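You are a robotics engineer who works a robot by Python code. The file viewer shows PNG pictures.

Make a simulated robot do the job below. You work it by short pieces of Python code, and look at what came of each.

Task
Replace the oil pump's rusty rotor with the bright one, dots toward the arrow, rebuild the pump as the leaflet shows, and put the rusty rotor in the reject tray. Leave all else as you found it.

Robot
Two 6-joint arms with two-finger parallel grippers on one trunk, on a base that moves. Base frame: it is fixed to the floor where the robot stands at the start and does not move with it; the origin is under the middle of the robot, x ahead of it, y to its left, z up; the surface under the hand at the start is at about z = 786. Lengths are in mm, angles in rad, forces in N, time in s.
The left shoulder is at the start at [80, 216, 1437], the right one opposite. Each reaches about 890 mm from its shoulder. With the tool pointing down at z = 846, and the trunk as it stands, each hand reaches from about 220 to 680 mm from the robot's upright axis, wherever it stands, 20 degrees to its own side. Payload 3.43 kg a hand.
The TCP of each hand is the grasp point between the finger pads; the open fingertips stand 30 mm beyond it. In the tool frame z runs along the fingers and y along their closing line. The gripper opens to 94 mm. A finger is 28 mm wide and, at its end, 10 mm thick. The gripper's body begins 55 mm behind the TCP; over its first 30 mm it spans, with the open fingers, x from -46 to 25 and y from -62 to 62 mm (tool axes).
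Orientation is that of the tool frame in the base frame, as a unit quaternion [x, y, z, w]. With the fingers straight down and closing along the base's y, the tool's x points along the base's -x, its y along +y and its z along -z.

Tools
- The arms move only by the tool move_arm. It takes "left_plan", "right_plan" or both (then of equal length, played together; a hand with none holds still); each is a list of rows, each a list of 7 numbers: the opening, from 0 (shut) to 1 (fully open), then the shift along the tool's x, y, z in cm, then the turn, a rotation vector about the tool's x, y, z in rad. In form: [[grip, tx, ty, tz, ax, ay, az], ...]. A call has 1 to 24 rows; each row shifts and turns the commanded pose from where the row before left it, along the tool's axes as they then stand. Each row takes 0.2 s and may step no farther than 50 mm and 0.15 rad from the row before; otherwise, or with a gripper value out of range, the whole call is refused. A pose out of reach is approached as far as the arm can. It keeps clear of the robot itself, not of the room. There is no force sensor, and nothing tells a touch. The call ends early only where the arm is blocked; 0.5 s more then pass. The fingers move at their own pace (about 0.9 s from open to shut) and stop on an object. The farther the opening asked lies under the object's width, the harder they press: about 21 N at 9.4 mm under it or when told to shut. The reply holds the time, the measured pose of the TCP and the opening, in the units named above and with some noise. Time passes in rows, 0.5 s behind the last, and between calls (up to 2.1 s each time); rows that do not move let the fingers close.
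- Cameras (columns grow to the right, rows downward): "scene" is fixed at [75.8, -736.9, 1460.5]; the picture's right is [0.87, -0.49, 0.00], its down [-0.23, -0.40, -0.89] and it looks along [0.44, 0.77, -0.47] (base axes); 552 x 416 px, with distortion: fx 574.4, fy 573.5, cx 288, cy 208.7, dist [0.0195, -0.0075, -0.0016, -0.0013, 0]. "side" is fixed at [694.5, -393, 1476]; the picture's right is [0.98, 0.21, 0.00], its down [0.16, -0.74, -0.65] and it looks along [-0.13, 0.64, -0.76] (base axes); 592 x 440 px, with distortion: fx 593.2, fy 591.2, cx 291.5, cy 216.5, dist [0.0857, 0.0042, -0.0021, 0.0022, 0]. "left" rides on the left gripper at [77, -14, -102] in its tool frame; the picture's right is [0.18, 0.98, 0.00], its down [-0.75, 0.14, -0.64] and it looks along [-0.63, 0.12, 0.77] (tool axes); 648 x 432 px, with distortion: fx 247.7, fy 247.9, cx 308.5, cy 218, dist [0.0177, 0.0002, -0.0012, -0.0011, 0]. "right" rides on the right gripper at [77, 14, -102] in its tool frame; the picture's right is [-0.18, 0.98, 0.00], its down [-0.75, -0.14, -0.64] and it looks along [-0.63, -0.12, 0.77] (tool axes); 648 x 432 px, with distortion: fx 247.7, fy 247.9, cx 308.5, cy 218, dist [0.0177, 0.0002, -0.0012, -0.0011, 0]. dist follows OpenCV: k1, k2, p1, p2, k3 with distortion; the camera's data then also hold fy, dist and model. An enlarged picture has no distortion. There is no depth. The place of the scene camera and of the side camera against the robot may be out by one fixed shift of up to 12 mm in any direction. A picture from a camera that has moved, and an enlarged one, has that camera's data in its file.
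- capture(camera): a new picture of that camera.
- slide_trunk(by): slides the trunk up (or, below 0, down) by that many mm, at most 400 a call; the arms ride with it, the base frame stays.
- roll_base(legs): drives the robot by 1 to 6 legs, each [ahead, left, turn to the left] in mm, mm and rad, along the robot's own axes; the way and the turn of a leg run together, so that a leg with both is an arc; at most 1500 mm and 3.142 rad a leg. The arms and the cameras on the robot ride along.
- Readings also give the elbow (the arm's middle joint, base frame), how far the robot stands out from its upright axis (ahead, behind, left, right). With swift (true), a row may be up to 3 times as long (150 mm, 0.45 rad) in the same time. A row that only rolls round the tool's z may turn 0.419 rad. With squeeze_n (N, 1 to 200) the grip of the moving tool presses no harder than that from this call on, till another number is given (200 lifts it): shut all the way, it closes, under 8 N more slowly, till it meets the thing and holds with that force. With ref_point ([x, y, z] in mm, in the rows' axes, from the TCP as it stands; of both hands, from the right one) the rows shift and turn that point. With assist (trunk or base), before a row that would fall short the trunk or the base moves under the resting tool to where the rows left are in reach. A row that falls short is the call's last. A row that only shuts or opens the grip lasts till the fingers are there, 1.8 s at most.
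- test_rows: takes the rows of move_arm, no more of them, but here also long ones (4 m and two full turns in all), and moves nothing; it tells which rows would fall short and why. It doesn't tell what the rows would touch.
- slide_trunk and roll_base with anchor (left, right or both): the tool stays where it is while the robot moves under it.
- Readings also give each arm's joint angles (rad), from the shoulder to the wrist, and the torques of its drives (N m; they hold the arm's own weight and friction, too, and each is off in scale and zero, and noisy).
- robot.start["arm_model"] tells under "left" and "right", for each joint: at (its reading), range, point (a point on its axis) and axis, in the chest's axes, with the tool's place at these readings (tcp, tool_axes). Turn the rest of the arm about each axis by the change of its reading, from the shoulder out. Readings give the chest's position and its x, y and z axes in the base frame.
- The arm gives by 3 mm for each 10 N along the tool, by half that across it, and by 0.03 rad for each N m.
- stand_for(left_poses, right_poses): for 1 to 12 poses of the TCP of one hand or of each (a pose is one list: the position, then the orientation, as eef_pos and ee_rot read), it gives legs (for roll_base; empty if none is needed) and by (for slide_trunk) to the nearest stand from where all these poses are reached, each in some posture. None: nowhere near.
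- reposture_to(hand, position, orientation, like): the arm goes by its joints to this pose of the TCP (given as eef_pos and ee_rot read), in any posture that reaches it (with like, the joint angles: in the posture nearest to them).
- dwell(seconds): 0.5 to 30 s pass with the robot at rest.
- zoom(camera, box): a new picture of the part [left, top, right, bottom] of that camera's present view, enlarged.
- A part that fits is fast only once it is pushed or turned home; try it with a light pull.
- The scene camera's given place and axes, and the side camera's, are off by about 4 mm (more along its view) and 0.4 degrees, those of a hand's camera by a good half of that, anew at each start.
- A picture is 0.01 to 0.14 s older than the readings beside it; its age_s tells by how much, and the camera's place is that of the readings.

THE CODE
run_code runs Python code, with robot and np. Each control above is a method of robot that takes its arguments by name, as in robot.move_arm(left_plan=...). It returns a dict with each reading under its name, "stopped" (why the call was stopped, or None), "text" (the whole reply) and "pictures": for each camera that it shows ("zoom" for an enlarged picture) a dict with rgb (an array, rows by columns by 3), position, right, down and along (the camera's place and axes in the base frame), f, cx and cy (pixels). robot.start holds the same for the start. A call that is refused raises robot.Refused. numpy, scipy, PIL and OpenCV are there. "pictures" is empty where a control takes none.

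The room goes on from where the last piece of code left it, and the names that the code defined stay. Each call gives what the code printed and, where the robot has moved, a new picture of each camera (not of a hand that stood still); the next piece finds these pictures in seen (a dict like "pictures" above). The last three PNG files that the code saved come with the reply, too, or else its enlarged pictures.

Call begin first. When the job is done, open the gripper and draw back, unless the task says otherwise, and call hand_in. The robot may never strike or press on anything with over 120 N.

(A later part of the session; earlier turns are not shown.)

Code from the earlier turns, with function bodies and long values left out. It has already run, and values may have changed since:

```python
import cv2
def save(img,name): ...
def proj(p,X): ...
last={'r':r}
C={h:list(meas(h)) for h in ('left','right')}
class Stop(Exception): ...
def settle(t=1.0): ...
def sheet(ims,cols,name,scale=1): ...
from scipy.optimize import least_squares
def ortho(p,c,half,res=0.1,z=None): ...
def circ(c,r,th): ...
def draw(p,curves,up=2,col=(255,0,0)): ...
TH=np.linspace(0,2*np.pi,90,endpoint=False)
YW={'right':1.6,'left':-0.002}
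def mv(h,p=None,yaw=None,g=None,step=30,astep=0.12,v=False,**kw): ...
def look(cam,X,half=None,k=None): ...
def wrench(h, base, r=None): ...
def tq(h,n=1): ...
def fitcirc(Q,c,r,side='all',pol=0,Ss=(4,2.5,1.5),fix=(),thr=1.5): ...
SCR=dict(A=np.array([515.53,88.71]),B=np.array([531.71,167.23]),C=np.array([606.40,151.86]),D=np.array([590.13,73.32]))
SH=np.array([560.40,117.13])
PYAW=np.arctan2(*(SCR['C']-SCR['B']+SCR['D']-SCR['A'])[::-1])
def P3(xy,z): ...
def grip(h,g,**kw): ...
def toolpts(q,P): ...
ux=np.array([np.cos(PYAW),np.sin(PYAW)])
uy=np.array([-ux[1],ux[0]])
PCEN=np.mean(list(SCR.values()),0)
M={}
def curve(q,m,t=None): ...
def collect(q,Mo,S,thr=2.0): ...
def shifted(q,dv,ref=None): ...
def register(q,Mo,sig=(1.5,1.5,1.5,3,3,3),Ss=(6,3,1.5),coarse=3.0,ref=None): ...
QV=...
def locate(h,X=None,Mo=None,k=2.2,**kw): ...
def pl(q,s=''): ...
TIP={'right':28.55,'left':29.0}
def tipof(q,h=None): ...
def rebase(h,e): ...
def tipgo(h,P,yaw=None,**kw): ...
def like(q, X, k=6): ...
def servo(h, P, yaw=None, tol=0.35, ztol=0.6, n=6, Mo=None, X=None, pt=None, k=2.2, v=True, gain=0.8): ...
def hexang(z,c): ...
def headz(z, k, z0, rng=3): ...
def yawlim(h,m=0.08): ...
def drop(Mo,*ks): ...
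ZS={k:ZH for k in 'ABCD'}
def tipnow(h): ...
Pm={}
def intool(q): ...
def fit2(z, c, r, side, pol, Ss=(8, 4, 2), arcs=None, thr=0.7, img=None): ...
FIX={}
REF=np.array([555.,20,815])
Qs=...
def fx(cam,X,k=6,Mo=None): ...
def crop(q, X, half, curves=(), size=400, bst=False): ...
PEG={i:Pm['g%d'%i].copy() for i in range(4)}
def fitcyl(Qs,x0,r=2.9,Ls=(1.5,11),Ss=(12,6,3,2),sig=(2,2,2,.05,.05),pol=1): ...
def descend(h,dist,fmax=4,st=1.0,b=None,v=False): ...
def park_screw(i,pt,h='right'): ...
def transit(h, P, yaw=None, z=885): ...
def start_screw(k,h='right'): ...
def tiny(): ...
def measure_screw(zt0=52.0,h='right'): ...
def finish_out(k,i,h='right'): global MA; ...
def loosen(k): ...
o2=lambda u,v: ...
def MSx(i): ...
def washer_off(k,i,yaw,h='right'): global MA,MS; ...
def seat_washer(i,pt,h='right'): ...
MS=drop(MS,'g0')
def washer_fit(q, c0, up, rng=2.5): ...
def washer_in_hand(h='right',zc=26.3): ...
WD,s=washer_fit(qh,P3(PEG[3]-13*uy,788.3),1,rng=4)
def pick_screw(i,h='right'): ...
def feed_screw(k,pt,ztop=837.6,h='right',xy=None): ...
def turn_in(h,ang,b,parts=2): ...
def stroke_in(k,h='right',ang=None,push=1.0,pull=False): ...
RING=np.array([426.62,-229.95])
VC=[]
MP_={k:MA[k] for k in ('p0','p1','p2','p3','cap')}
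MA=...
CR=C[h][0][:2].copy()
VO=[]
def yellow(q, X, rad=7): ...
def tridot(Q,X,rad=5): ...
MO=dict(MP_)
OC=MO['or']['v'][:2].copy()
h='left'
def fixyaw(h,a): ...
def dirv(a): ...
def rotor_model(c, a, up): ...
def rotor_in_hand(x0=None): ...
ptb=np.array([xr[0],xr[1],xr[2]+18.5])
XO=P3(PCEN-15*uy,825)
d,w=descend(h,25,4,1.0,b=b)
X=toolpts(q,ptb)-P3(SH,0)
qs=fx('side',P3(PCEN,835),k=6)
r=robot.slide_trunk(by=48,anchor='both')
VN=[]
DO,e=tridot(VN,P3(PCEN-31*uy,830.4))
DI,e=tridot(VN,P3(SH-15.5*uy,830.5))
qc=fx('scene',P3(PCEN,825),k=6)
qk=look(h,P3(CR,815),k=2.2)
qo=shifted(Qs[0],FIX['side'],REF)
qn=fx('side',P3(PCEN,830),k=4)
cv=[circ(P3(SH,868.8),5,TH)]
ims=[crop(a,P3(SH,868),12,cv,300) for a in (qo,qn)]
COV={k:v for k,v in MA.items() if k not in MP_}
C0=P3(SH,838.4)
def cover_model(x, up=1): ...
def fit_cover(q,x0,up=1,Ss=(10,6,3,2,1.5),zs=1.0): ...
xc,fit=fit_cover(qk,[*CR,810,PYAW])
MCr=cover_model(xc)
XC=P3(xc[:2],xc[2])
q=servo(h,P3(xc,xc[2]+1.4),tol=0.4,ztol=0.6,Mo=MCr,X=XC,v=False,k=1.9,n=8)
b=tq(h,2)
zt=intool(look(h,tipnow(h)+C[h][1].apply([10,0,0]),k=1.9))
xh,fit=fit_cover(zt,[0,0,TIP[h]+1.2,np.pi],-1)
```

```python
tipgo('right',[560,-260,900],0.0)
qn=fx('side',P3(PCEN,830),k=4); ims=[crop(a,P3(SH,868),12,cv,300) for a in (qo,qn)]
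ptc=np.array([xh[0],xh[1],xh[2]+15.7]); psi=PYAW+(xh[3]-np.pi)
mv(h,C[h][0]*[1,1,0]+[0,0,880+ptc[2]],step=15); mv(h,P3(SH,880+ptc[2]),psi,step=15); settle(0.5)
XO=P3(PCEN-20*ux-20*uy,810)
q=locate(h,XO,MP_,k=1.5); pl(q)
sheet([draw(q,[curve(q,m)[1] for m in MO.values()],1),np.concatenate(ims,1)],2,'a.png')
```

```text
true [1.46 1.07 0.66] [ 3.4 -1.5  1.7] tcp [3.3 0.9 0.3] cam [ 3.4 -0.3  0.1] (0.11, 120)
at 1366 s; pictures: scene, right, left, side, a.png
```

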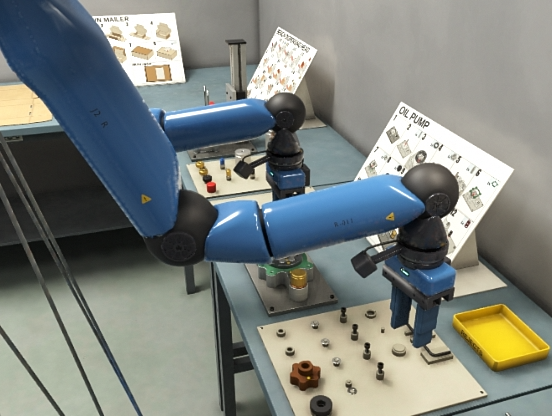

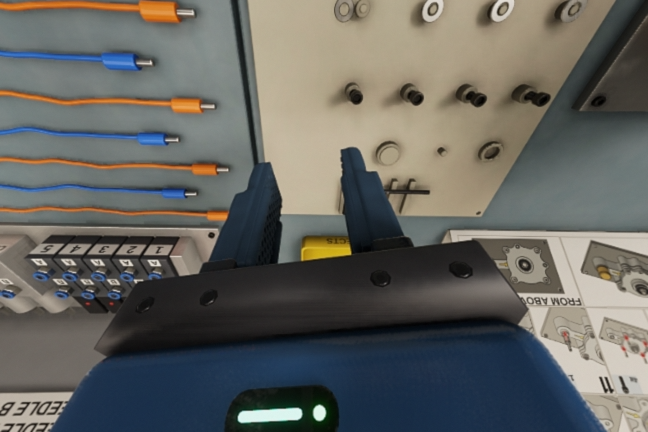

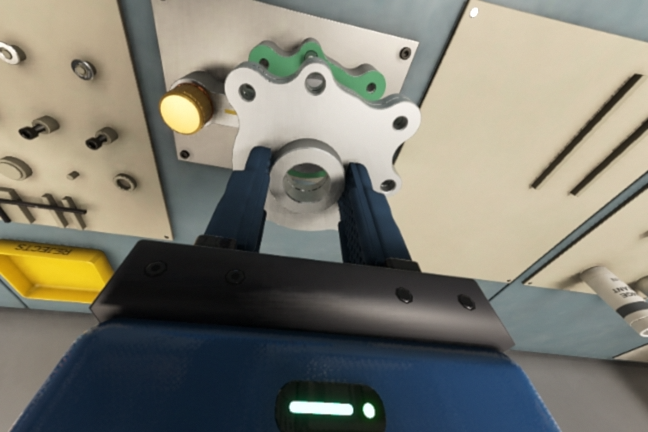

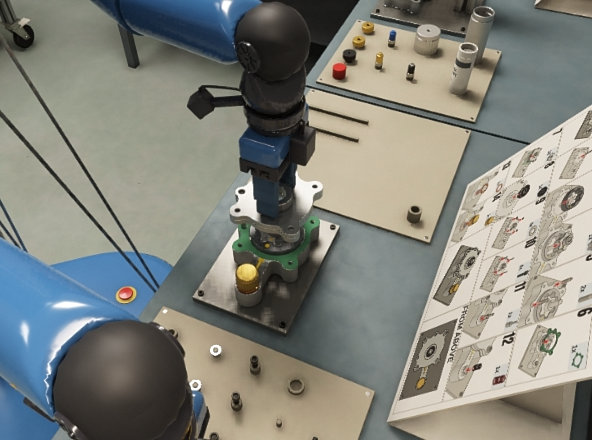

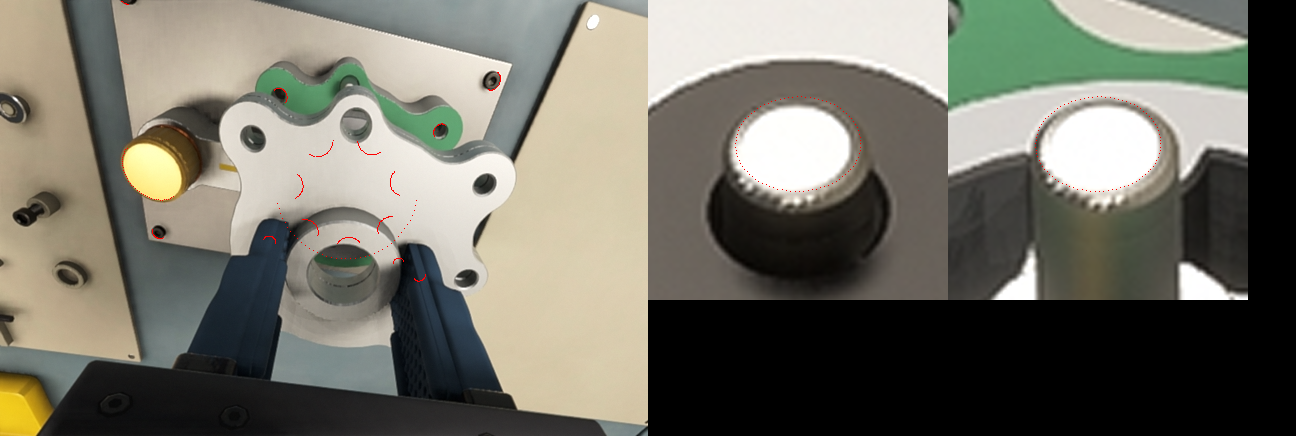

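```python
XO=P3(PCEN-35*ux-25*uy,810); Mg={**MP_,'gA':MO['gA'],'gB':MO['gB']}; Mg=drop(Mg,'p0')
q=servo(h,P3(SH,874),pt=ptc,Mo=Mg,X=XO,k=1.5,tol=0.6,ztol=1.5,v=False); print(q['err'],q['a'],q['fit'])
b=tq(h,2); d,w=descend(h,35,4,5,b=b); print(d,w)
Mg=drop(MP_,'p0')
q=servo(h,P3(SH,837.5),pt=ptc,Mo=Mg,X=XO,k=1.5,tol=0.3,ztol=1,n=10,v=False); print(q['err'],q['a'],q['fit'])
zt=intool(like(q,tipnow(h)+C[h][1].apply([10,0,0]),k=1.9)); print(fit_cover(zt,xh,-1,Ss=(4,2,1.5)))
b=tq(h,2); d,w=descend(h,19,6,1.0,b=b); q=locate(h,XO,Mg,k=1.5); print(d,w,toolpts(q,ptc)-P3(SH,0),q['a'],q['fit'])
qs=fx('side',P3(PCEN-20*uy,830),k=5); qc=fx('scene',P3(PCEN-20*uy,825),k=6); sheet([qs['rgb'],qc['rgb']],2,'a.png')
```

```text
[-0.084  0.262  0.472] [ 1.868 -0.837  1.008] (0.21, 204)
35 [-0.313  0.16   0.283 -0.047]
[-0.148 -0.089 -0.09 ] [ 0.223 -3.245  1.039] (0.13, 124)
(array([ 0.574,  0.199, 30.172,  3.143]), (np.float64(0.45), 360))
18.0 [ 3.424  1.172 -7.466 -0.021] [  0.365   0.734 822.664] [-0.998 -3.079 -0.484] (0.14, 123)
at 1383 s; pictures: scene, left, side, a.png
```

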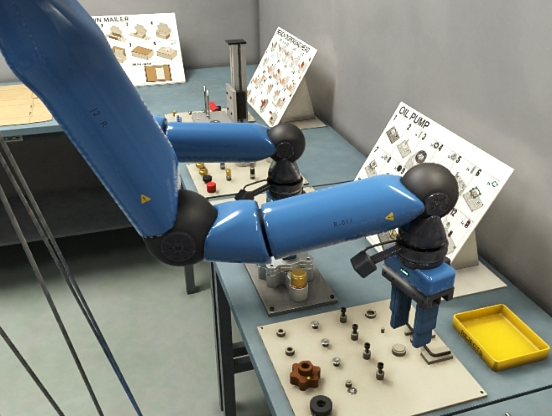

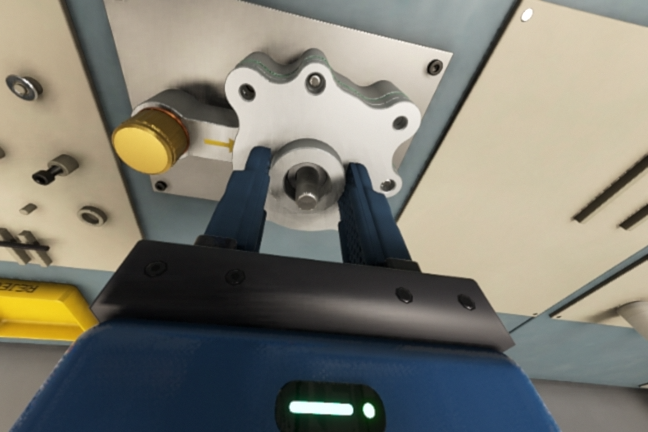

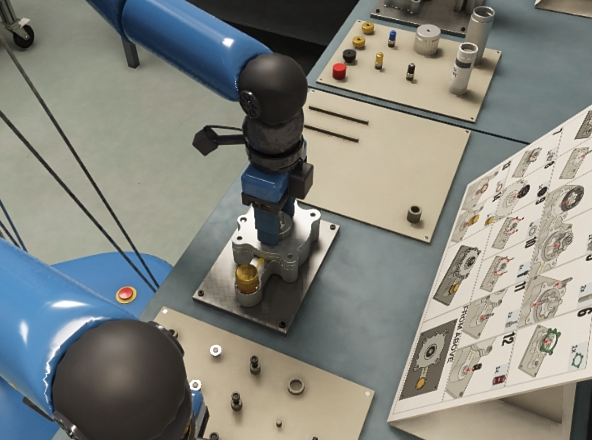

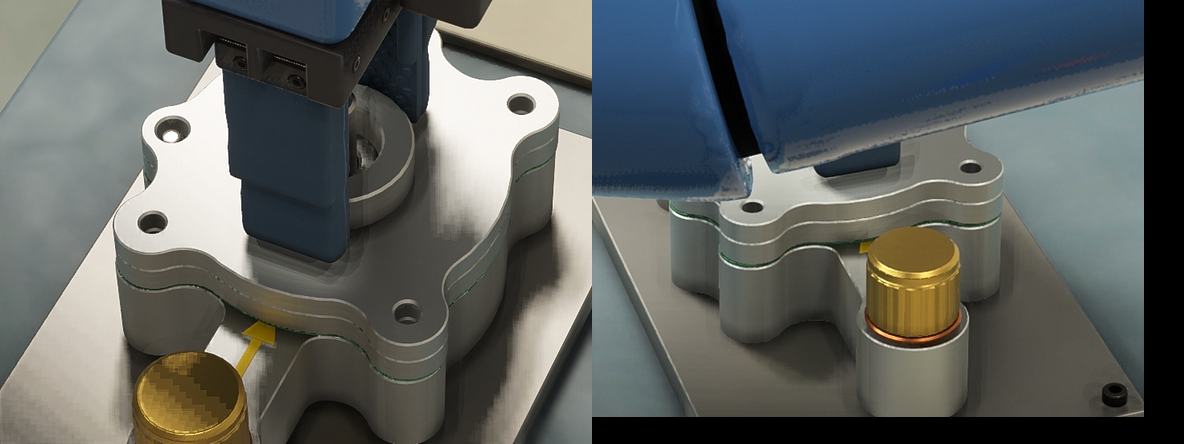

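```python
mv(h,C[h][0]+[0,0,1.5]); grip(h,58/94); mv(h,C[h][0]+[0,0,50],step=12); grip(h,0.85)
def cover_pose(h,yaws=(-0.2,-1.7)):
    out=[]
    for yaw in yaws:
        tipgo(h,P3(PCEN-10*uy,890),yaw); settle(0.5); q=locate(h,P3(PCEN-15*uy,810),MP_,k=1.75)
        x_,fit=fit_cover(q,np.r_[C0,PYAW],Ss=(5,3,2,1.5)); print(yaw,(x_-np.r_[C0,PYAW]).round(3),fit,q['fit']); out.append(x_)
    return np.mean(out,0),q
xc,q=cover_pose(h,(-0.2,-1.7,-3.2,1.4))
print('before (for comparison)')
for q_ in VC[:4]:
    q2=register(q_,MP_,coarse=0,Ss=(3,2,1.5)); print((fit_cover(q2,np.r_[C0,PYAW],Ss=(4,2,1.5))[0]-np.r_[C0,PYAW]).round(3))
tipgo(h,[580,400,900],-0.4); tiny()
```

```text
-0.2 [0.247 0.078 0.565 0.001] (np.float64(0.26), 539) (0.18, 127)
-1.7 [0.526 0.279 0.383 0.004] (np.float64(0.3), 526) (0.22, 151)
-3.2 [ 1.113 -0.201 -0.653 -0.002] (np.float64(0.3), 495) (0.14, 93)
1.4 [-0.544  0.962 -5.448 -0.01 ] (np.float64(0.49), 172) (0.81, 25)
before (for comparison)
[-0.38  -0.045  0.521 -0.002]
[-0.338  0.275  0.164  0.001]
[-0.09   0.289 -0.198 -0.001]
[-0.11   0.284  0.099 -0.001]
at 1407 s; pictures: scene, left, side, t.png
```

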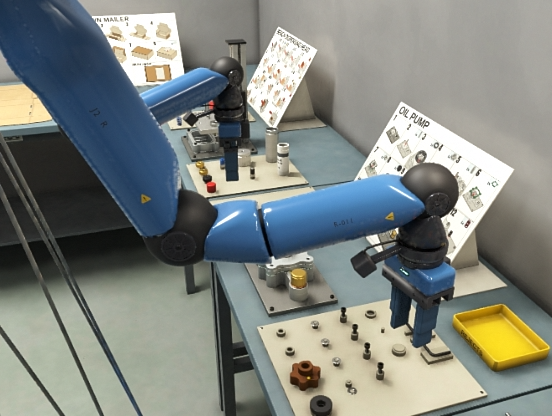

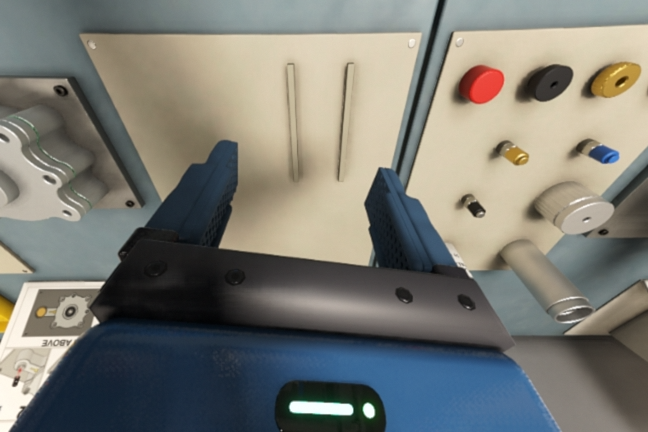

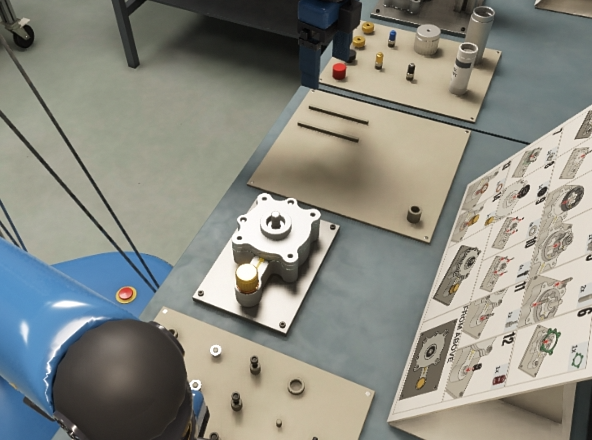

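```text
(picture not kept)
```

```python
h='right'
MS=drop(MS,'ringri','ringro')
grip(h,46/94); transit(h,RING,-0.65,z=860); tipgo(h,P3(RING,825)); settle(0.5)
XR=P3(RING+35*ux+25*uy,795)
q=locate(h,XR,MS,k=1.5); pl(q); rebase(h,q['e']*0.8); z=like(q,P3(RING,800),k=4)
c,fit,n=fit2(z,P3(RING,800.3),16.94,'far',1,Ss=(10,5,2)); print(c,fit,n)
MSs={**MS,'sealp':dict(v=np.r_[c,16.94],side='far',pol=1)}
q=servo(h,P3(c,793.6),Mo=MSs,X=XR,k=1.5,tol=0.5,ztol=0.6,n=8,v=False); print(q['err'],q['fit'])
b=tq(h,2); print(grip(h,0)); mv(h,C[h][0]+[0,0,8],step=4); print(wrench(h,b)); mv(h,C[h][0]+[0,0,25])
zt=intool(look(h,tipnow(h),k=4)); zs=TIP[h]-(800.3-793.6-q['err'][2])
cs_,fit,n=fit2(zt,[0,0,zs],16.94,None,1,arcs=np.linspace(2.2,4.2,60),Ss=(10,5,2)); print(cs_,fit,n)
im=crop(zt,cs_,24,[circ(cs_,16.94,TH),circ(cs_,7.3,TH)],400,True)
pts_=np.array([cs_[0],cs_[1],cs_[2]])
transit(h,[500,-60],PYAW,z=895); tipgo(h,P3(SH,895))
MA2=drop(MA,'bi')
q=servo(h,P3(SH,886),pt=pts_,Mo=MA2,k=1.9,tol=0.35,ztol=1,n=8,v=False); print(q['err'],q['fit'])
qc=fx('scene',P3(SH,868),k=6)
sheet([im,crop(qc,P3(SH,868),35)],2,'a.png')
```

```text
true [ 1.67 -1.36  0.95] [-2.2 -3.4  1.2] tcp [ 2.1 -1.4  2.9] cam [ 2.1 -2.   2.9] (0.11, 93)
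[ 427.214 -230.197  800.3  ] 0.19 40
[-0.267  0.072  0.4  ] (0.17, 89)
33.0
[-0.245  0.162  0.279 -0.039]
[-0.503  0.025 22.25 ] 0.17 60
[ 0.958 -0.014 -0.353] (0.38, 454)
at 1425 s; pictures: scene, right, side, a.png
```

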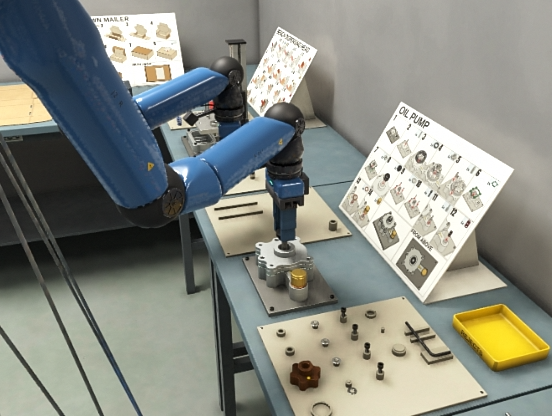

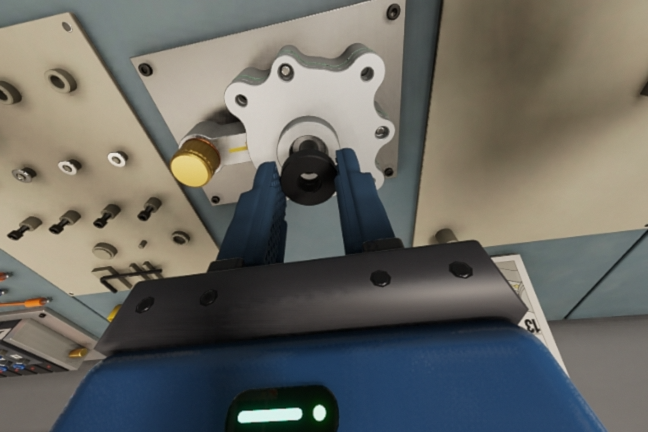

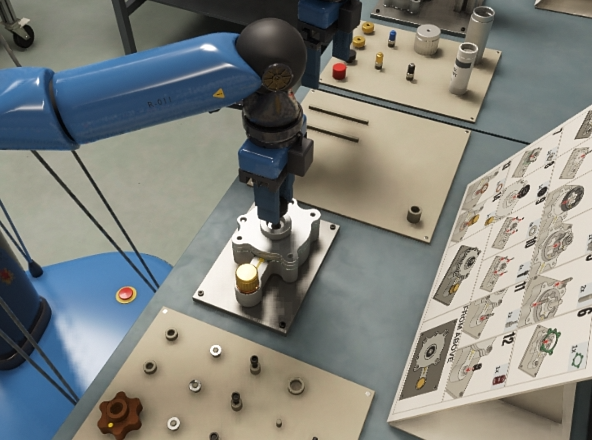

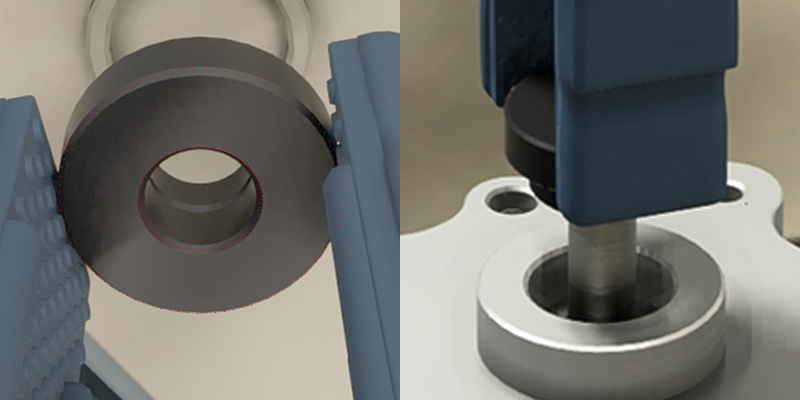

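```python
q=servo(h,P3(SH,886),pt=pts_,Mo=MA2,k=1.9,tol=0.4,ztol=1,n=12,v=False,gain=0.5); print(q['err'],q['fit'])
b=tq(h,2); d,w=descend(h,10,4,1.0,b=b); print(d,w)
if d>=10:
    d,w=descend(h,9,4,1.5,b=b); print(d,w)
    q=servo(h,P3(SH,867),pt=pts_,Mo=MA2,k=1.9,tol=0.4,ztol=1,n=6,v=False,gain=0.5); print(q['err'],q['fit'])
    b=tq(h,2)
    for i in range(16):
        mv(h,C[h][0]-[0,0,1]); w=wrench(h,b); q=locate(h,Mo=MA2,k=1.9); print(w.round(1),(toolpts(q,pts_)-P3(SH,0)).round(2))
        if w[2]<-14: break
qc=fx('scene',P3(SH,855),k=6); save(crop(qc,P3(SH,855),35),'a.png')
```

```text
[-0.157  0.13  -0.121] (0.37, 455)
10.0 [ 0.228  0.079 -0.544  0.005]
9.0 [ 0.211 -0.006 -0.428 -0.004]
[0.618 0.166 0.038] (0.34, 416)
[ 0.7  0.3 -0.6 -0. ] [  0.88   0.15 866.44]
[ 0.8  0.4 -0.7  0. ] [  0.99   0.12 865.85]
[ 1.4  1.7 -0.4 -0.1] [  1.3    0.28 864.05]
[ 1.5  1.  -0.4  0.1] [  1.29   0.28 864.  ]
[ 0.6  1.4 -0.7 -0. ] [  0.86   0.4  862.78]
[0.3 0.4 0.4 0. ] [  0.97   0.44 861.14]
[0.4 0.4 0.1 0. ] [  1.04   0.38 859.58]
[ 0.1  1.5  0.1 -0. ] [  0.78   0.44 859.37]
[ 0.7  0.8 -1.  -0. ] [  0.79   0.46 858.81]
[ 1.8  1.2 -4.8  0. ] [  0.87   0.45 858.6 ]
[-0.8  1.3 -4.  -0.1] [  0.81  -0.34 858.59]
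[ 0.7  2.8 -8.7 -0. ] [  0.81  -0.33 858.6 ]
[  1.4   3.3 -11.1  -0. ] [  0.81  -0.33 858.59]
[  1.7   3.4 -13.2  -0. ] [  0.82  -0.32 858.56]
[  2.2   3.6 -15.4  -0.1] [  0.81  -0.32 858.53]
at 1444 s; pictures: scene, right, side, a.png
```

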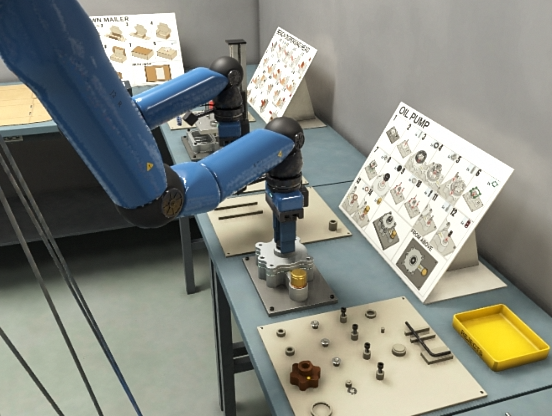

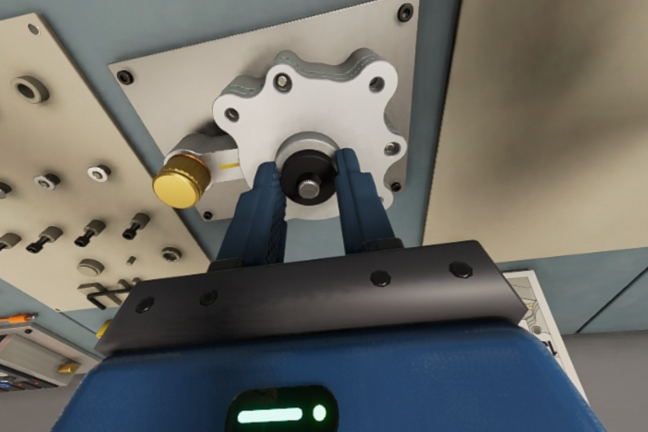

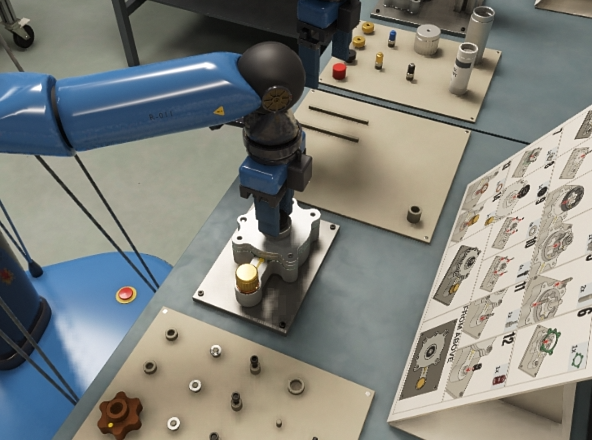

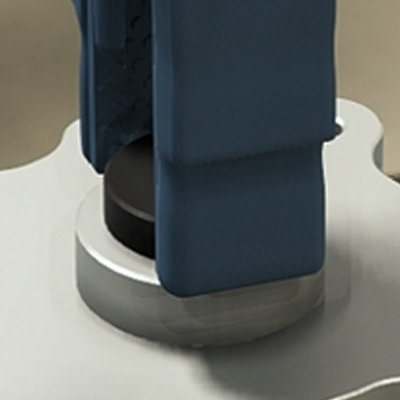

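```python
qa=fx('scene',P3(SCR['A']+30*ux,835),k=5)
mv(h,C[h][0]+[0,0,5.5],step=2); print(wrench(h,b).round(1))
for i in range(5):
    mv(h,C[h][0]+[0,0,0.8]); w=wrench(h,b); q=locate(h,P3(PCEN-35*ux-25*uy,810),drop(MP_,'p0'),k=1.5); X=toolpts(q,pts_)-P3(SH,0); print(w.round(1),X.round(2))
    if X[2]>860.2: break
qb=fx('scene',P3(SCR['A']+30*ux,835),k=5); sheet([qa['rgb'],qb['rgb']],2,'a.png')
```

```text
[ 1.1  0.8 -1.8 -0. ]
[ 0.   1.4 -0.3 -0. ] [  0.7    0.24 858.95]
[ 0.3  0.4 -1.3  0.1] [  0.67   0.24 858.94]
[-0.6  0.1  2.9  0.1] [  0.66   0.2  858.97]
[-0.3  2.6  2.4 -0. ] [  0.54   0.51 859.23]
[1.1 2.5 3.3 0. ] [  0.64   0.41 859.54]
at 1447 s; pictures: scene, side, a.png
```

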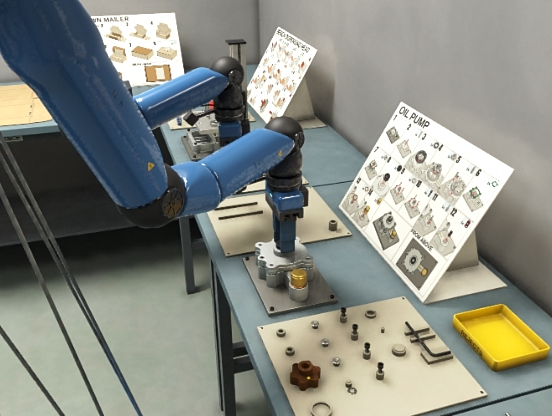

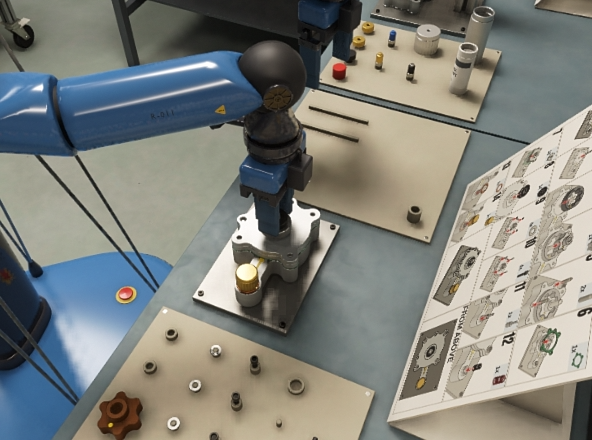

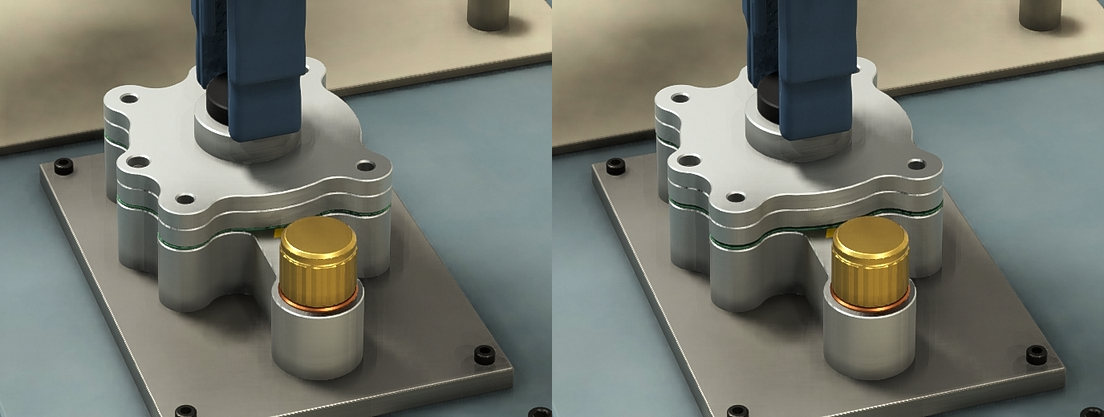

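```python
mv(h,C[h][0]+[-0.4,-0.4,0]); d,w=descend(h,8,7,1.0,b=b); q=locate(h,P3(PCEN-35*ux-25*uy,810),drop(MP_,'p0'),k=1.5); print(d,w.round(1),toolpts(q,pts_)-P3(SH,0))
mv(h,C[h][0]+[0,0,2]); grip(h,46/94); transit(h,SH,PYAW,z=885)
MA={**MA2,'seal':M['seal']}
MS['ringri']=dict(v=np.array([426.616,-230.002,790.239,13.304]),side='far',pol=1); MS['ringro']=dict(v=np.array([426.628,-229.885,790.002,16.044]),side='near',pol=-1)
grip(h,0.8); settle(0.5); q=locate(h,Mo=drop(MA,'seal'),k=2); print(fit2(q,M['seal']['v'][:3],16.94,'far',1),M['seal']['v'])
def take_washer(i,h='right'):
    grip(h,20/94); transit(h,PEG[i],PYAW,z=880); X=P3(PEG[i]-15*ux+(-20 if i<2 else 20)*uy,797)
    q=servo(h,P3(PEG[i],806),Mo=MS,X=X,k=1.6,tol=0.9,ztol=1,v=False)
    z=like(q,P3(PEG[i],795)); c,s=washer_fit(z,P3(PEG[i],795.4),1,1.5); print('on peg',(c[:2]-PEG[i]).round(2),round(s,2))
    q=servo(h,P3(c,792.4),Mo=MS,X=X,k=1.6,tol=0.6,ztol=0.35,v=False,n=12,gain=0.6); print(q['err'].round(2),q['fit'])
    w=grip(h,0,squeeze_n=10); mv(h,C[h][0]+[0,0,6],step=3); mv(h,C[h][0]+[0,0,16],step=8); w=last['r'][h+'_grip_width']
    if not 12.5<w<15.5: raise Stop('grip %s'%w)
    return washer_in_hand(zc=26.3+(q['err'][2]-0.5))
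def lay_washer(k,c,h='right'):
    global MA
    pt=np.r_[c[:2],TIP[h]]
    mv(h,C[h][0]*[1,1,0]+[0,0,880+TIP[h]],step=15); tipgo(h,P3(SCR[k],880),PYAW,step=20)
    Mo=drop(MA,'o'+k,*MP_) 
    servo(h,P3(SCR[k],846),pt=pt,tol=0.8,ztol=1,Mo=MA,v=False,k=1.9)
    if not 12.5<last['r'][h+'_grip_width']<15.5: raise Stop('lost')
    for n in range(4):
        q=servo(h,P3(SCR[k],839.8),pt=pt,tol=0.4,ztol=0.7,Mo=drop(MA,'o'+k),v=False,n=8,k=1.9,gain=0.6)
        d,w=descend(h,5,2,0.6); q=locate(h,Mo=drop(MA,'o'+k),k=1.9); e=toolpts(q,pt)-P3(SCR[k],0); print('down',round(d,1),e.round(2),q['fit'])
        if np.linalg.norm(e[:2])<0.55 or n==3: break
        mv(h,C[h][0]+[0,0,2.5]); rebase(h,np.r_[e[:2]*0.3,0])
    mv(h,C[h][0]+[0,0,0.5]); grip(h,20/94); mv(h,C[h][0]+[0,0,12],step=6); MA=drop(MA,'o'+k)
    tipgo(h,P3(SCR[k]+25*ux,878)); q=locate(h,Mo=MA,k=1.9); z=like(q,P3(SCR[k],839)); c,s=washer_fit(z,P3(SCR[k],839.7),1,2.5)
    print('washer',k,'lies',(c[:2]-SCR[k]).round(2),round(s,2)); WP[k]=c[:2]
    return crop(z,P3(SCR[k],839),12,[circ(c,3.65,TH),circ(c,7.05,TH)],300)
WP={}
c,im=take_washer(0); im2=lay_washer('A',c); sheet([im,im2],2,'a.png')
```

```text
6.0 [ 3.2  2.1 -9.3 -0. ] [  0.63    0.294 858.895]
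(array([560.278, 117.048, 859.721]), 0.08, 40) [560.322 117.074 859.721  16.941]
on peg [0.46 0.53] 2.76
[ 0.07 -0.5   0.18] (0.22, 281)
washer in hand [-0.75 -0.26 25.98] 2.61 w 13.4
down 4.2 [ -0.19   1.15 837.21] (0.55, 290)
down 3.6 [ -0.6    0.23 837.19] (0.52, 278)
down 4.2 [ -0.04  -0.28 837.17] (0.5, 283)
washer A lies [-1.52  0.3 ] 3.55
at 1483 s; pictures: scene, right, side, a.png
```

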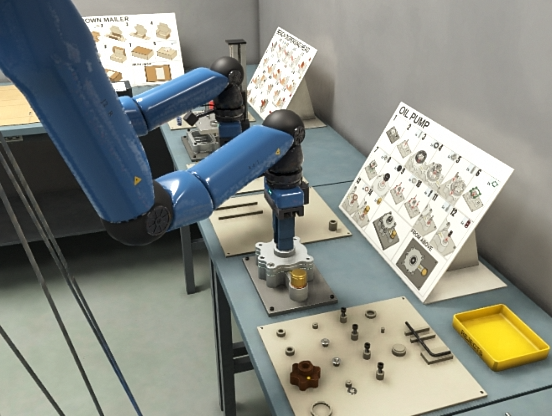

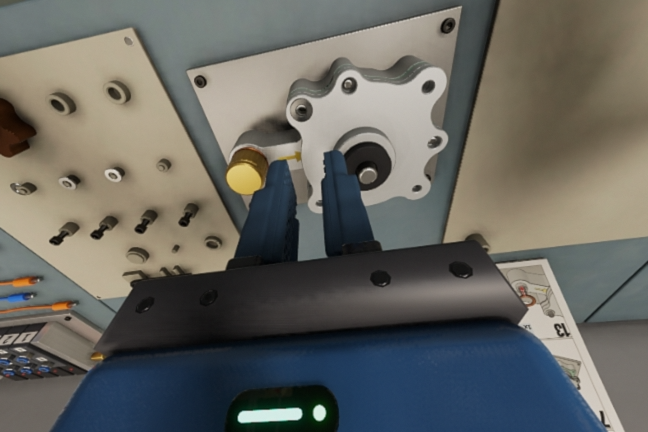

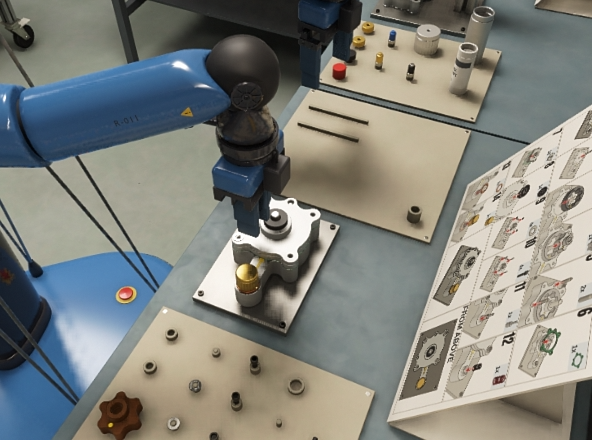

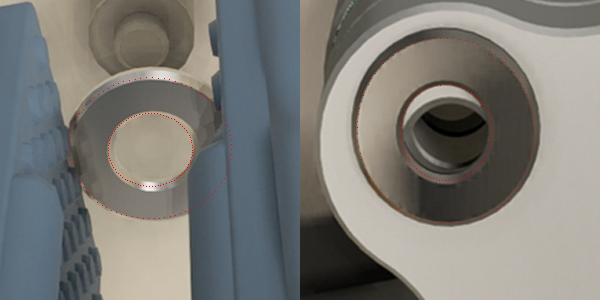

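```python
def cov_only(*ks): return drop(MA,*MP_,*ks)
def take_washer(i,h='right'):
    grip(h,20/94); transit(h,PEG[i],PYAW,z=880); X=P3(PEG[i]-15*ux+(-20 if i<2 else 20)*uy,797)
    q=servo(h,P3(PEG[i],806),Mo=MS,X=X,k=1.6,tol=0.9,ztol=1,v=False)
    z=like(q,P3(PEG[i],795)); c,s=washer_fit(z,P3(PEG[i],795.6),1,1.5); print('on peg',(c[:2]-PEG[i]).round(2),round(s,2))
    q=servo(h,P3(c,792.9),Mo=MS,X=X,k=1.6,tol=0.6,ztol=0.3,v=False,n=14,gain=0.6); print(q['err'].round(2),q['fit'])
    w=grip(h,0,squeeze_n=10); mv(h,C[h][0]+[0,0,6],step=3); mv(h,C[h][0]+[0,0,16],step=8); w=last['r'][h+'_grip_width']
    if not 12.5<w<15.5: raise Stop('grip %s'%w)
    return washer_in_hand(zc=25.85+q['err'][2])
def see_washer(k,h='right'):
    tipgo(h,P3(SCR[k]+(45 if k in 'CD' else 35)*ux,880),PYAW); q=locate(h,P3(SCR[k]+(-25 if k in 'CD' else 20)*ux,838),Mo=cov_only(),k=1.6); z=like(q,P3(SCR[k],839)); c,s=washer_fit(z,P3(SCR[k],839.7),1,2.5)
    print('washer',k,'lies',(c[:2]-SCR[k]).round(2),round(s,2),q['fit']); WP[k]=c[:2]
    return crop(z,P3(SCR[k],839),12,[circ(c,3.65,TH),circ(P3(SCR[k],838.4),3.9,TH[::3])],300)
def lay_washer(k,c,h='right',yaw=None):
    global MA
    pt=np.r_[c[:2],TIP[h]]; yaw=PYAW if yaw is None else yaw
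    mv(h,C[h][0]*[1,1,0]+[0,0,880+TIP[h]],step=15); tipgo(h,P3(SCR[k],880),yaw,step=20)
    servo(h,P3(SCR[k],846),pt=pt,tol=0.8,ztol=1,Mo=MA,v=False,k=1.9)
    if not 12.5<last['r'][h+'_grip_width']<15.5: raise Stop('lost')
    Mo=cov_only('o'+k)
    for n in range(5):
        q=servo(h,P3(SCR[k],839.8),pt=pt,tol=0.4,ztol=0.7,Mo=Mo,v=False,n=8,k=1.9,gain=0.6)
        d,w=descend(h,5,2,0.6); q=locate(h,Mo=Mo,k=1.9); e=toolpts(q,pt)-P3(SCR[k],0); print('down',round(d,1),e.round(2),q['fit'])
        if np.linalg.norm(e[:2])<0.55 or n==4: break
        mv(h,C[h][0]+[0,0,2.5]); rebase(h,np.r_[e[:2]*0.3,0])
    grip(h,20/94); mv(h,C[h][0]+[0,0,12],step=6); MA=drop(MA,'o'+k); mv(h,C[h][0]+[0,0,30])
    return see_washer(k)
c,im=take_washer(1); im2=lay_washer('B',c); ims=[im,im2]
c,im=take_washer(2); im2=lay_washer('C',c); sheet(ims+[im,im2],4,'a.png')
```

```text
on peg [-0.24 -0.1 ] 2.78
[ 0.17 -0.03 -0.17] (0.14, 229)
washer in hand [ 0.16 -0.19 25.68] 2.54 w 13.3
down 3.6 [ -0.04  -0.43 837.55] (0.34, 142)
washer B lies [-0.47  0.44] 3.18 (0.29, 336)
on peg [0.25 0.04] 2.89
[-0.15  0.1  -0.27] (0.13, 208)
washer in hand [ 0.3  -0.12 25.58] 2.58 w 14.5
down 3.6 [ -0.11   0.76 838.29] (0.17, 248)
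down 3.0 [  0.81   0.08 838.33] (0.2, 250)
down 3.0 [ -0.45  -0.21 838.27] (0.24, 251)
washer C lies [-0.05 -0.05] 3.06 (0.2, 152)
at 1539 s; pictures: scene, right, side, a.png
```

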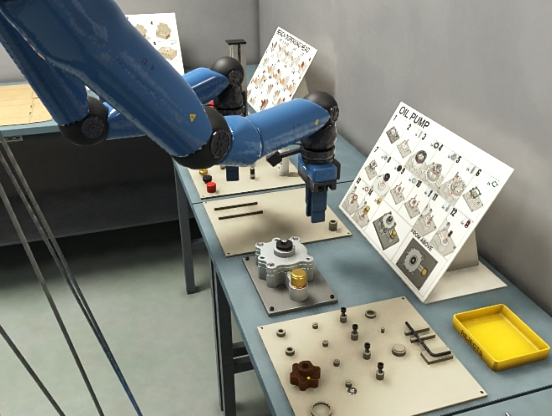

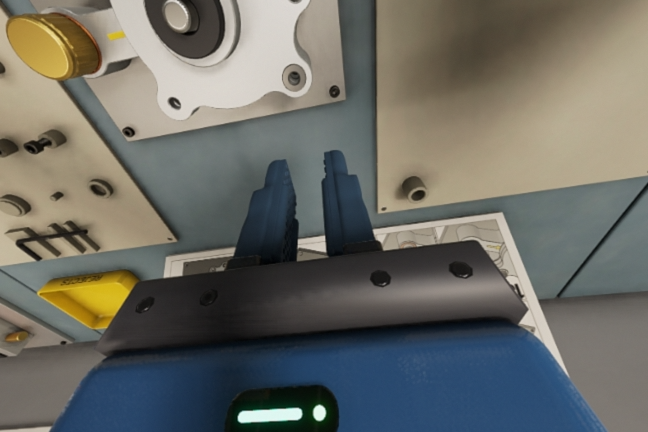

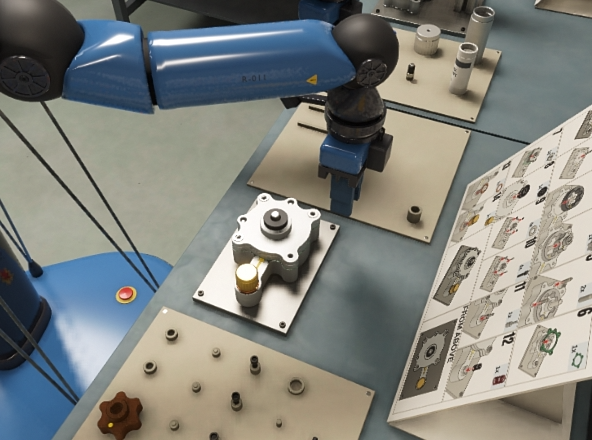

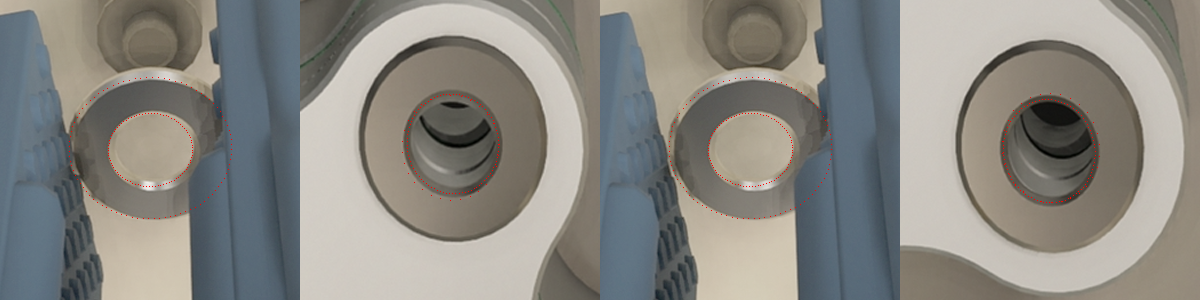

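```python
for i in range(3): MS['g%d'%i]=dict(v=np.r_[PEG[i],Pm['go']],side='near',pol=-1)
grip(h,20/94); transit(h,WD,1.444,z=880); X=P3(WD[:2]+25*uy,795)
q=servo(h,P3(WD[:2]+15*uy,815),Mo=MS,X=X,k=1.6,tol=1.2,ztol=1.5,v=False); print(q['fit'])
z=like(q,P3(WD,788.3)); c,s=washer_fit(z,P3(WD,788.3),1,2.5); print(c,WD,s); im0=crop(z,c,20,[circ(c,7.05,TH)],300)
tipgo(h,P3(c,800))
q=servo(h,P3(c,790),Mo=MS,X=X,k=1.6,tol=0.5,ztol=0.8,v=False,n=10,gain=0.6); print(q['err'],q['fit'])
d,w=descend(h,7,2.2,0.6); q=locate(h,X,MS,k=1.6); e=tipof(q)-P3(c,0); print(d,e,q['fit'])
if e[2]>787.3 or np.linalg.norm(e[:2])>1.6: raise Stop('not down')
w=grip(h,0,squeeze_n=10); mv(h,C[h][0]+[0,0,4],step=2); mv(h,C[h][0]+[0,0,22],step=6); w=last['r'][h+'_grip_width']; print(w)
if not 12.5<w<15.5: raise Stop('grip %s'%w)
c,im=washer_in_hand(zc=26.3); im2=lay_washer('D',c); im3=see_washer('A'); sheet([im0,im,im2,im3],4,'a.png')
```

```text
(0.33, 261)
[ 490.724 -220.426  788.3  ] [ 490.844 -220.796  788.3  ] 2.142705106939201
[-0.461 -0.059  0.64 ] (0.37, 207)
5.999999999999999 [ -0.399   0.438 785.816] (0.52, 244)
13.6
washer in hand [ 0.65  0.3  26.3 ] 2.74 w 13.6
down 3.0 [ -0.16  -1.   838.02] (0.19, 184)
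down 3.6 [  0.12   0.62 838.02] (0.19, 180)
down 3.6 [ -0.52   0.02 838.08] (0.21, 182)
washer D lies [-0.47 -0.19] 3.06 (0.21, 84)
washer A lies [-1.52  0.37] 3.65 (0.2, 284)
at 1581 s; pictures: scene, right, side, a.png
```

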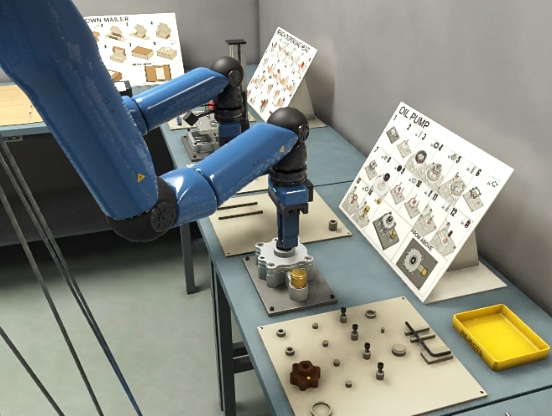

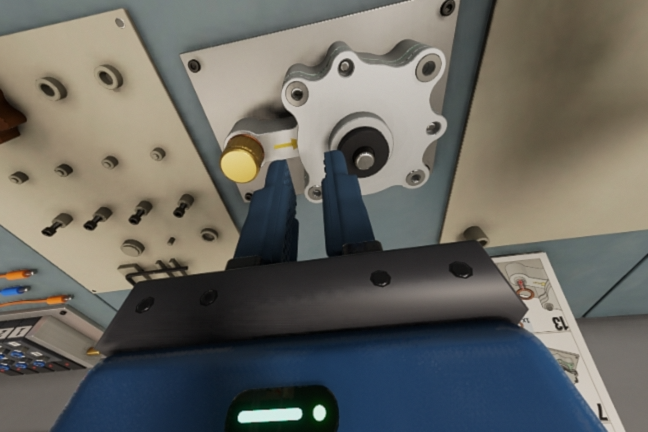

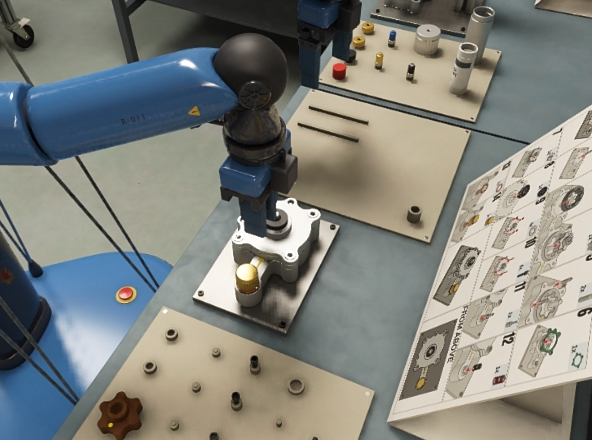

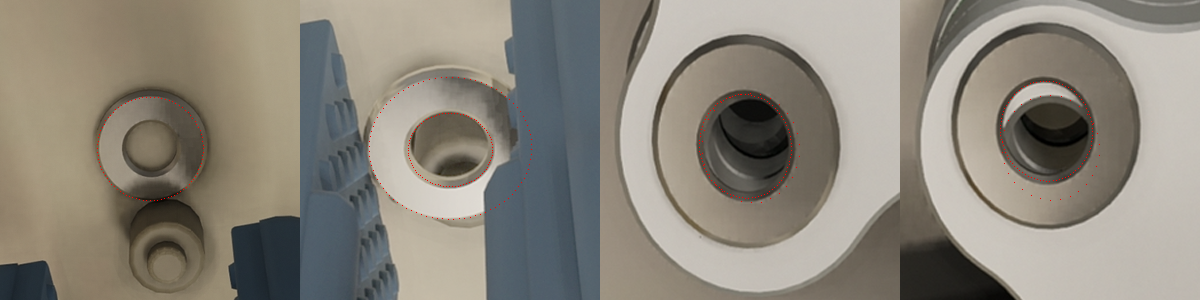

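```python
grip(h,20/94); Mo=cov_only()
servo(h,P3(WP['A'],848),PYAW,tol=0.8,ztol=1,Mo=Mo,v=False,k=1.9); q=servo(h,P3(WP['A'],840.5),tol=0.5,ztol=0.6,Mo=Mo,v=False,k=1.9,gain=0.6)
d,w=descend(h,6,2.2,0.6); q=locate(h,Mo=Mo,k=1.9); e=tipof(q)-P3(WP['A'],0); print('down',d,e.round(2),q['fit'])
if e[2]>838.4 or np.linalg.norm(e[:2])>1.6: raise Stop('not down')
w=grip(h,0,squeeze_n=10); mv(h,C[h][0]+[0,0,8],step=2.5); print(last['r'][h+'_grip_width'])
c,im=washer_in_hand(zc=26.4); im2=lay_washer('A',c); sheet([im,im2],2,'a.png')
```

```text
down 4.8 [ -0.43  -0.04 837.16] (0.63, 176)
13.5
washer in hand [-1.24  0.02 26.4 ] 2.66 w 13.5
down 3.0 [  0.31   0.3  837.46] (0.64, 178)
washer A lies [-0.33  0.58] 3.29 (0.19, 285)
at 1602 s; pictures: scene, side, a.png
```

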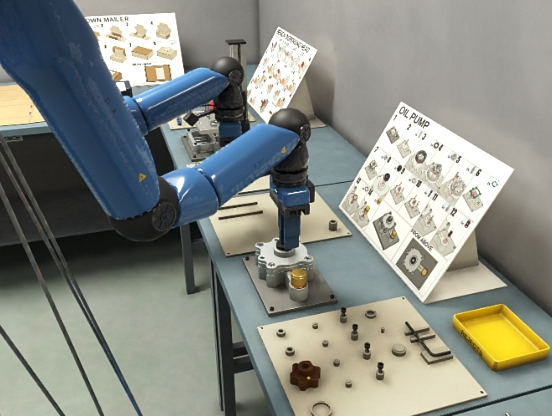

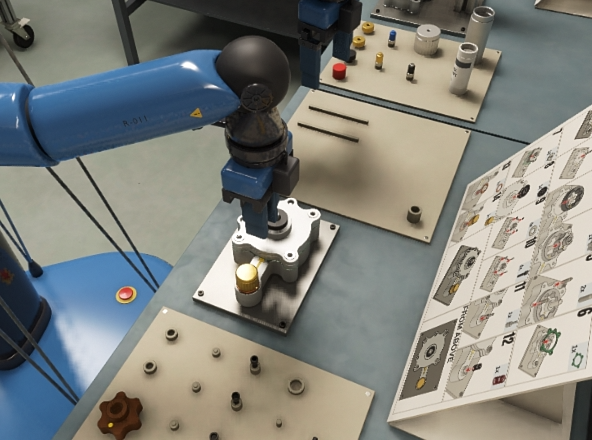

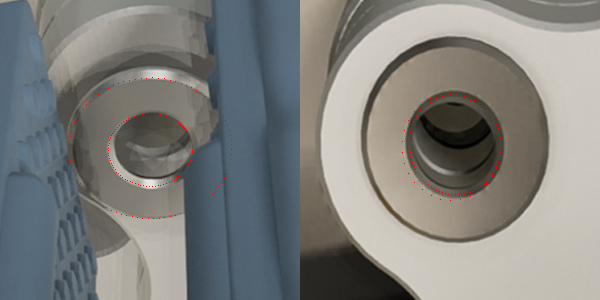

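```python
for k in 'ABCD': MA['w'+k]=dict(v=np.r_[WP[k],839.0,7.52],side='all',pol=0)
def feed_screw(k,pt,h='right'):
    xy=(SCR[k]+WP[k])/2
    mv(h,C[h][0]*[1,1,0]+[0,0,880+pt[2]]); mv(h,P3(xy,880+pt[2]),PYAW)
    servo(h,P3(xy,848),pt=pt,tol=0.8,ztol=1,Mo=MA,v=False,k=1.9)
    q=servo(h,P3(xy,841.8),pt=pt,tol=0.35,ztol=0.7,Mo=MA,v=False,n=12,k=1.9,gain=0.6); print('over',q['err'].round(2),q['fit'])
    b=tq(h,2); d,w=descend(h,26,3.5,1.0,b=b); MA['w'+k]['v'][:2]=SCR[k]; q=locate(h,Mo=MA,k=1.9); X=toolpts(q,pt)
    print('fed',d,w.round(1),(X-P3(SCR[k],0)).round(2),q['fit']); return X[2],b
def head3d(k,z0,h='right',yaws=None):
    Q=[]
    for yaw in yaws or (PYAW,PYAW+2.6):
        tipgo(h,P3(SCR[k]-8*dirv(yaw),880),yaw); q=locate(h,P3((SCR[k]+PCEN)/2,835),drop(MA,'h'+k),k=1.8); Q.append(like(q,P3(SCR[k],z0)))
    zz=[headz(z,k,z0,2.5)[0]-0.1 for z in Q]
    v,fit,n=fitcirc(Q,P3(SCR[k],np.mean(zz)),4.88,'far',1,Ss=(8,4,2),fix=(3,)); a=hexang(Q[0],P3(v,v[2]+.3))
    print(k,'head',(v[:2]-SCR[k]).round(2),'z %.2f'%(v[2]+0.1),np.round(zz,1),fit,'hex %.2f'%a[0]); ZS[k]=v[2]+0.1
    return crop(Q[0],v[:3],12,[circ(v[:3],4.88,TH)],300)
def start_in(k,i,h='right'):
    pt,lean,ims=pick_screw(i)
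    if np.linalg.norm(pt-[0,0,52])>2.5: sheet(ims,3,'a.png'); raise Stop('odd')
    zt_,b=feed_screw(k,pt)
    if zt_>823: raise Stop('high')
    lo,hi=yawlim(h); mv(h,C[h][0]+[0,0,0.8]); T=turn_in(h,YW[h]-lo,b); print(T.round(2).tolist())
    mv(h,C[h][0]+[0,0,1]); grip(h,18/94); mv(h,C[h][0]+[0,0,14],step=7); mv(h,C[h][0]+[0,0,25])
    ims.append(head3d(k,849)); start_screw(k); stroke_in(k); stroke_in(k,pull=True)
    mv(h,C[h][0]+[0,0,14],step=7); mv(h,C[h][0]+[0,0,25]); ims.append(head3d(k,ZS[k])); return ims
sheet(start_in('A',0),4,'a.png')
```

```text
head [-0.08  0.3 ] 0.11 40
[ 0.33 -0.03  0.11] (0.15, 262)
w 8.6 8.6
screw tip in hand [-0.53 -0.13 51.55] lean [0.064 0.011] 0.14 (0.15, 416) [30, 30, 20, 1, 30, 30]
over [ 0.14 -0.27 -0.  ] (0.33, 492)
fed 22.0 [ 0.2  4.  -4.7  0.1] [  0.02  -0.72 820.54] (0.41, 364)
[[-1.42, 1.67, -1.5, 0.02], [-5.3, 1.14, 0.25, 0.02]]
A head [ 0.01 -0.36] z 848.65 [849.  848.2] 0.18 hex -0.43
A z 847.72 err [ 0.1  0.4 -0.2] w 9.0 9.0 T [-0.02  0.02] F [ 2.   2.3 -2.8] 
A z 846.79 err [ 0.4 -0.1  0. ] w 8.9 8.7 T [-0.08 -0.07] F [ 2.9 -0.4 -0.9] pull 9.8 N 0.0 mm
A head [-0.04 -0.33] z 846.94 [847.1 846.5] 0.23 hex -0.50
at 1685 s; pictures: scene, right, side, a.png
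```

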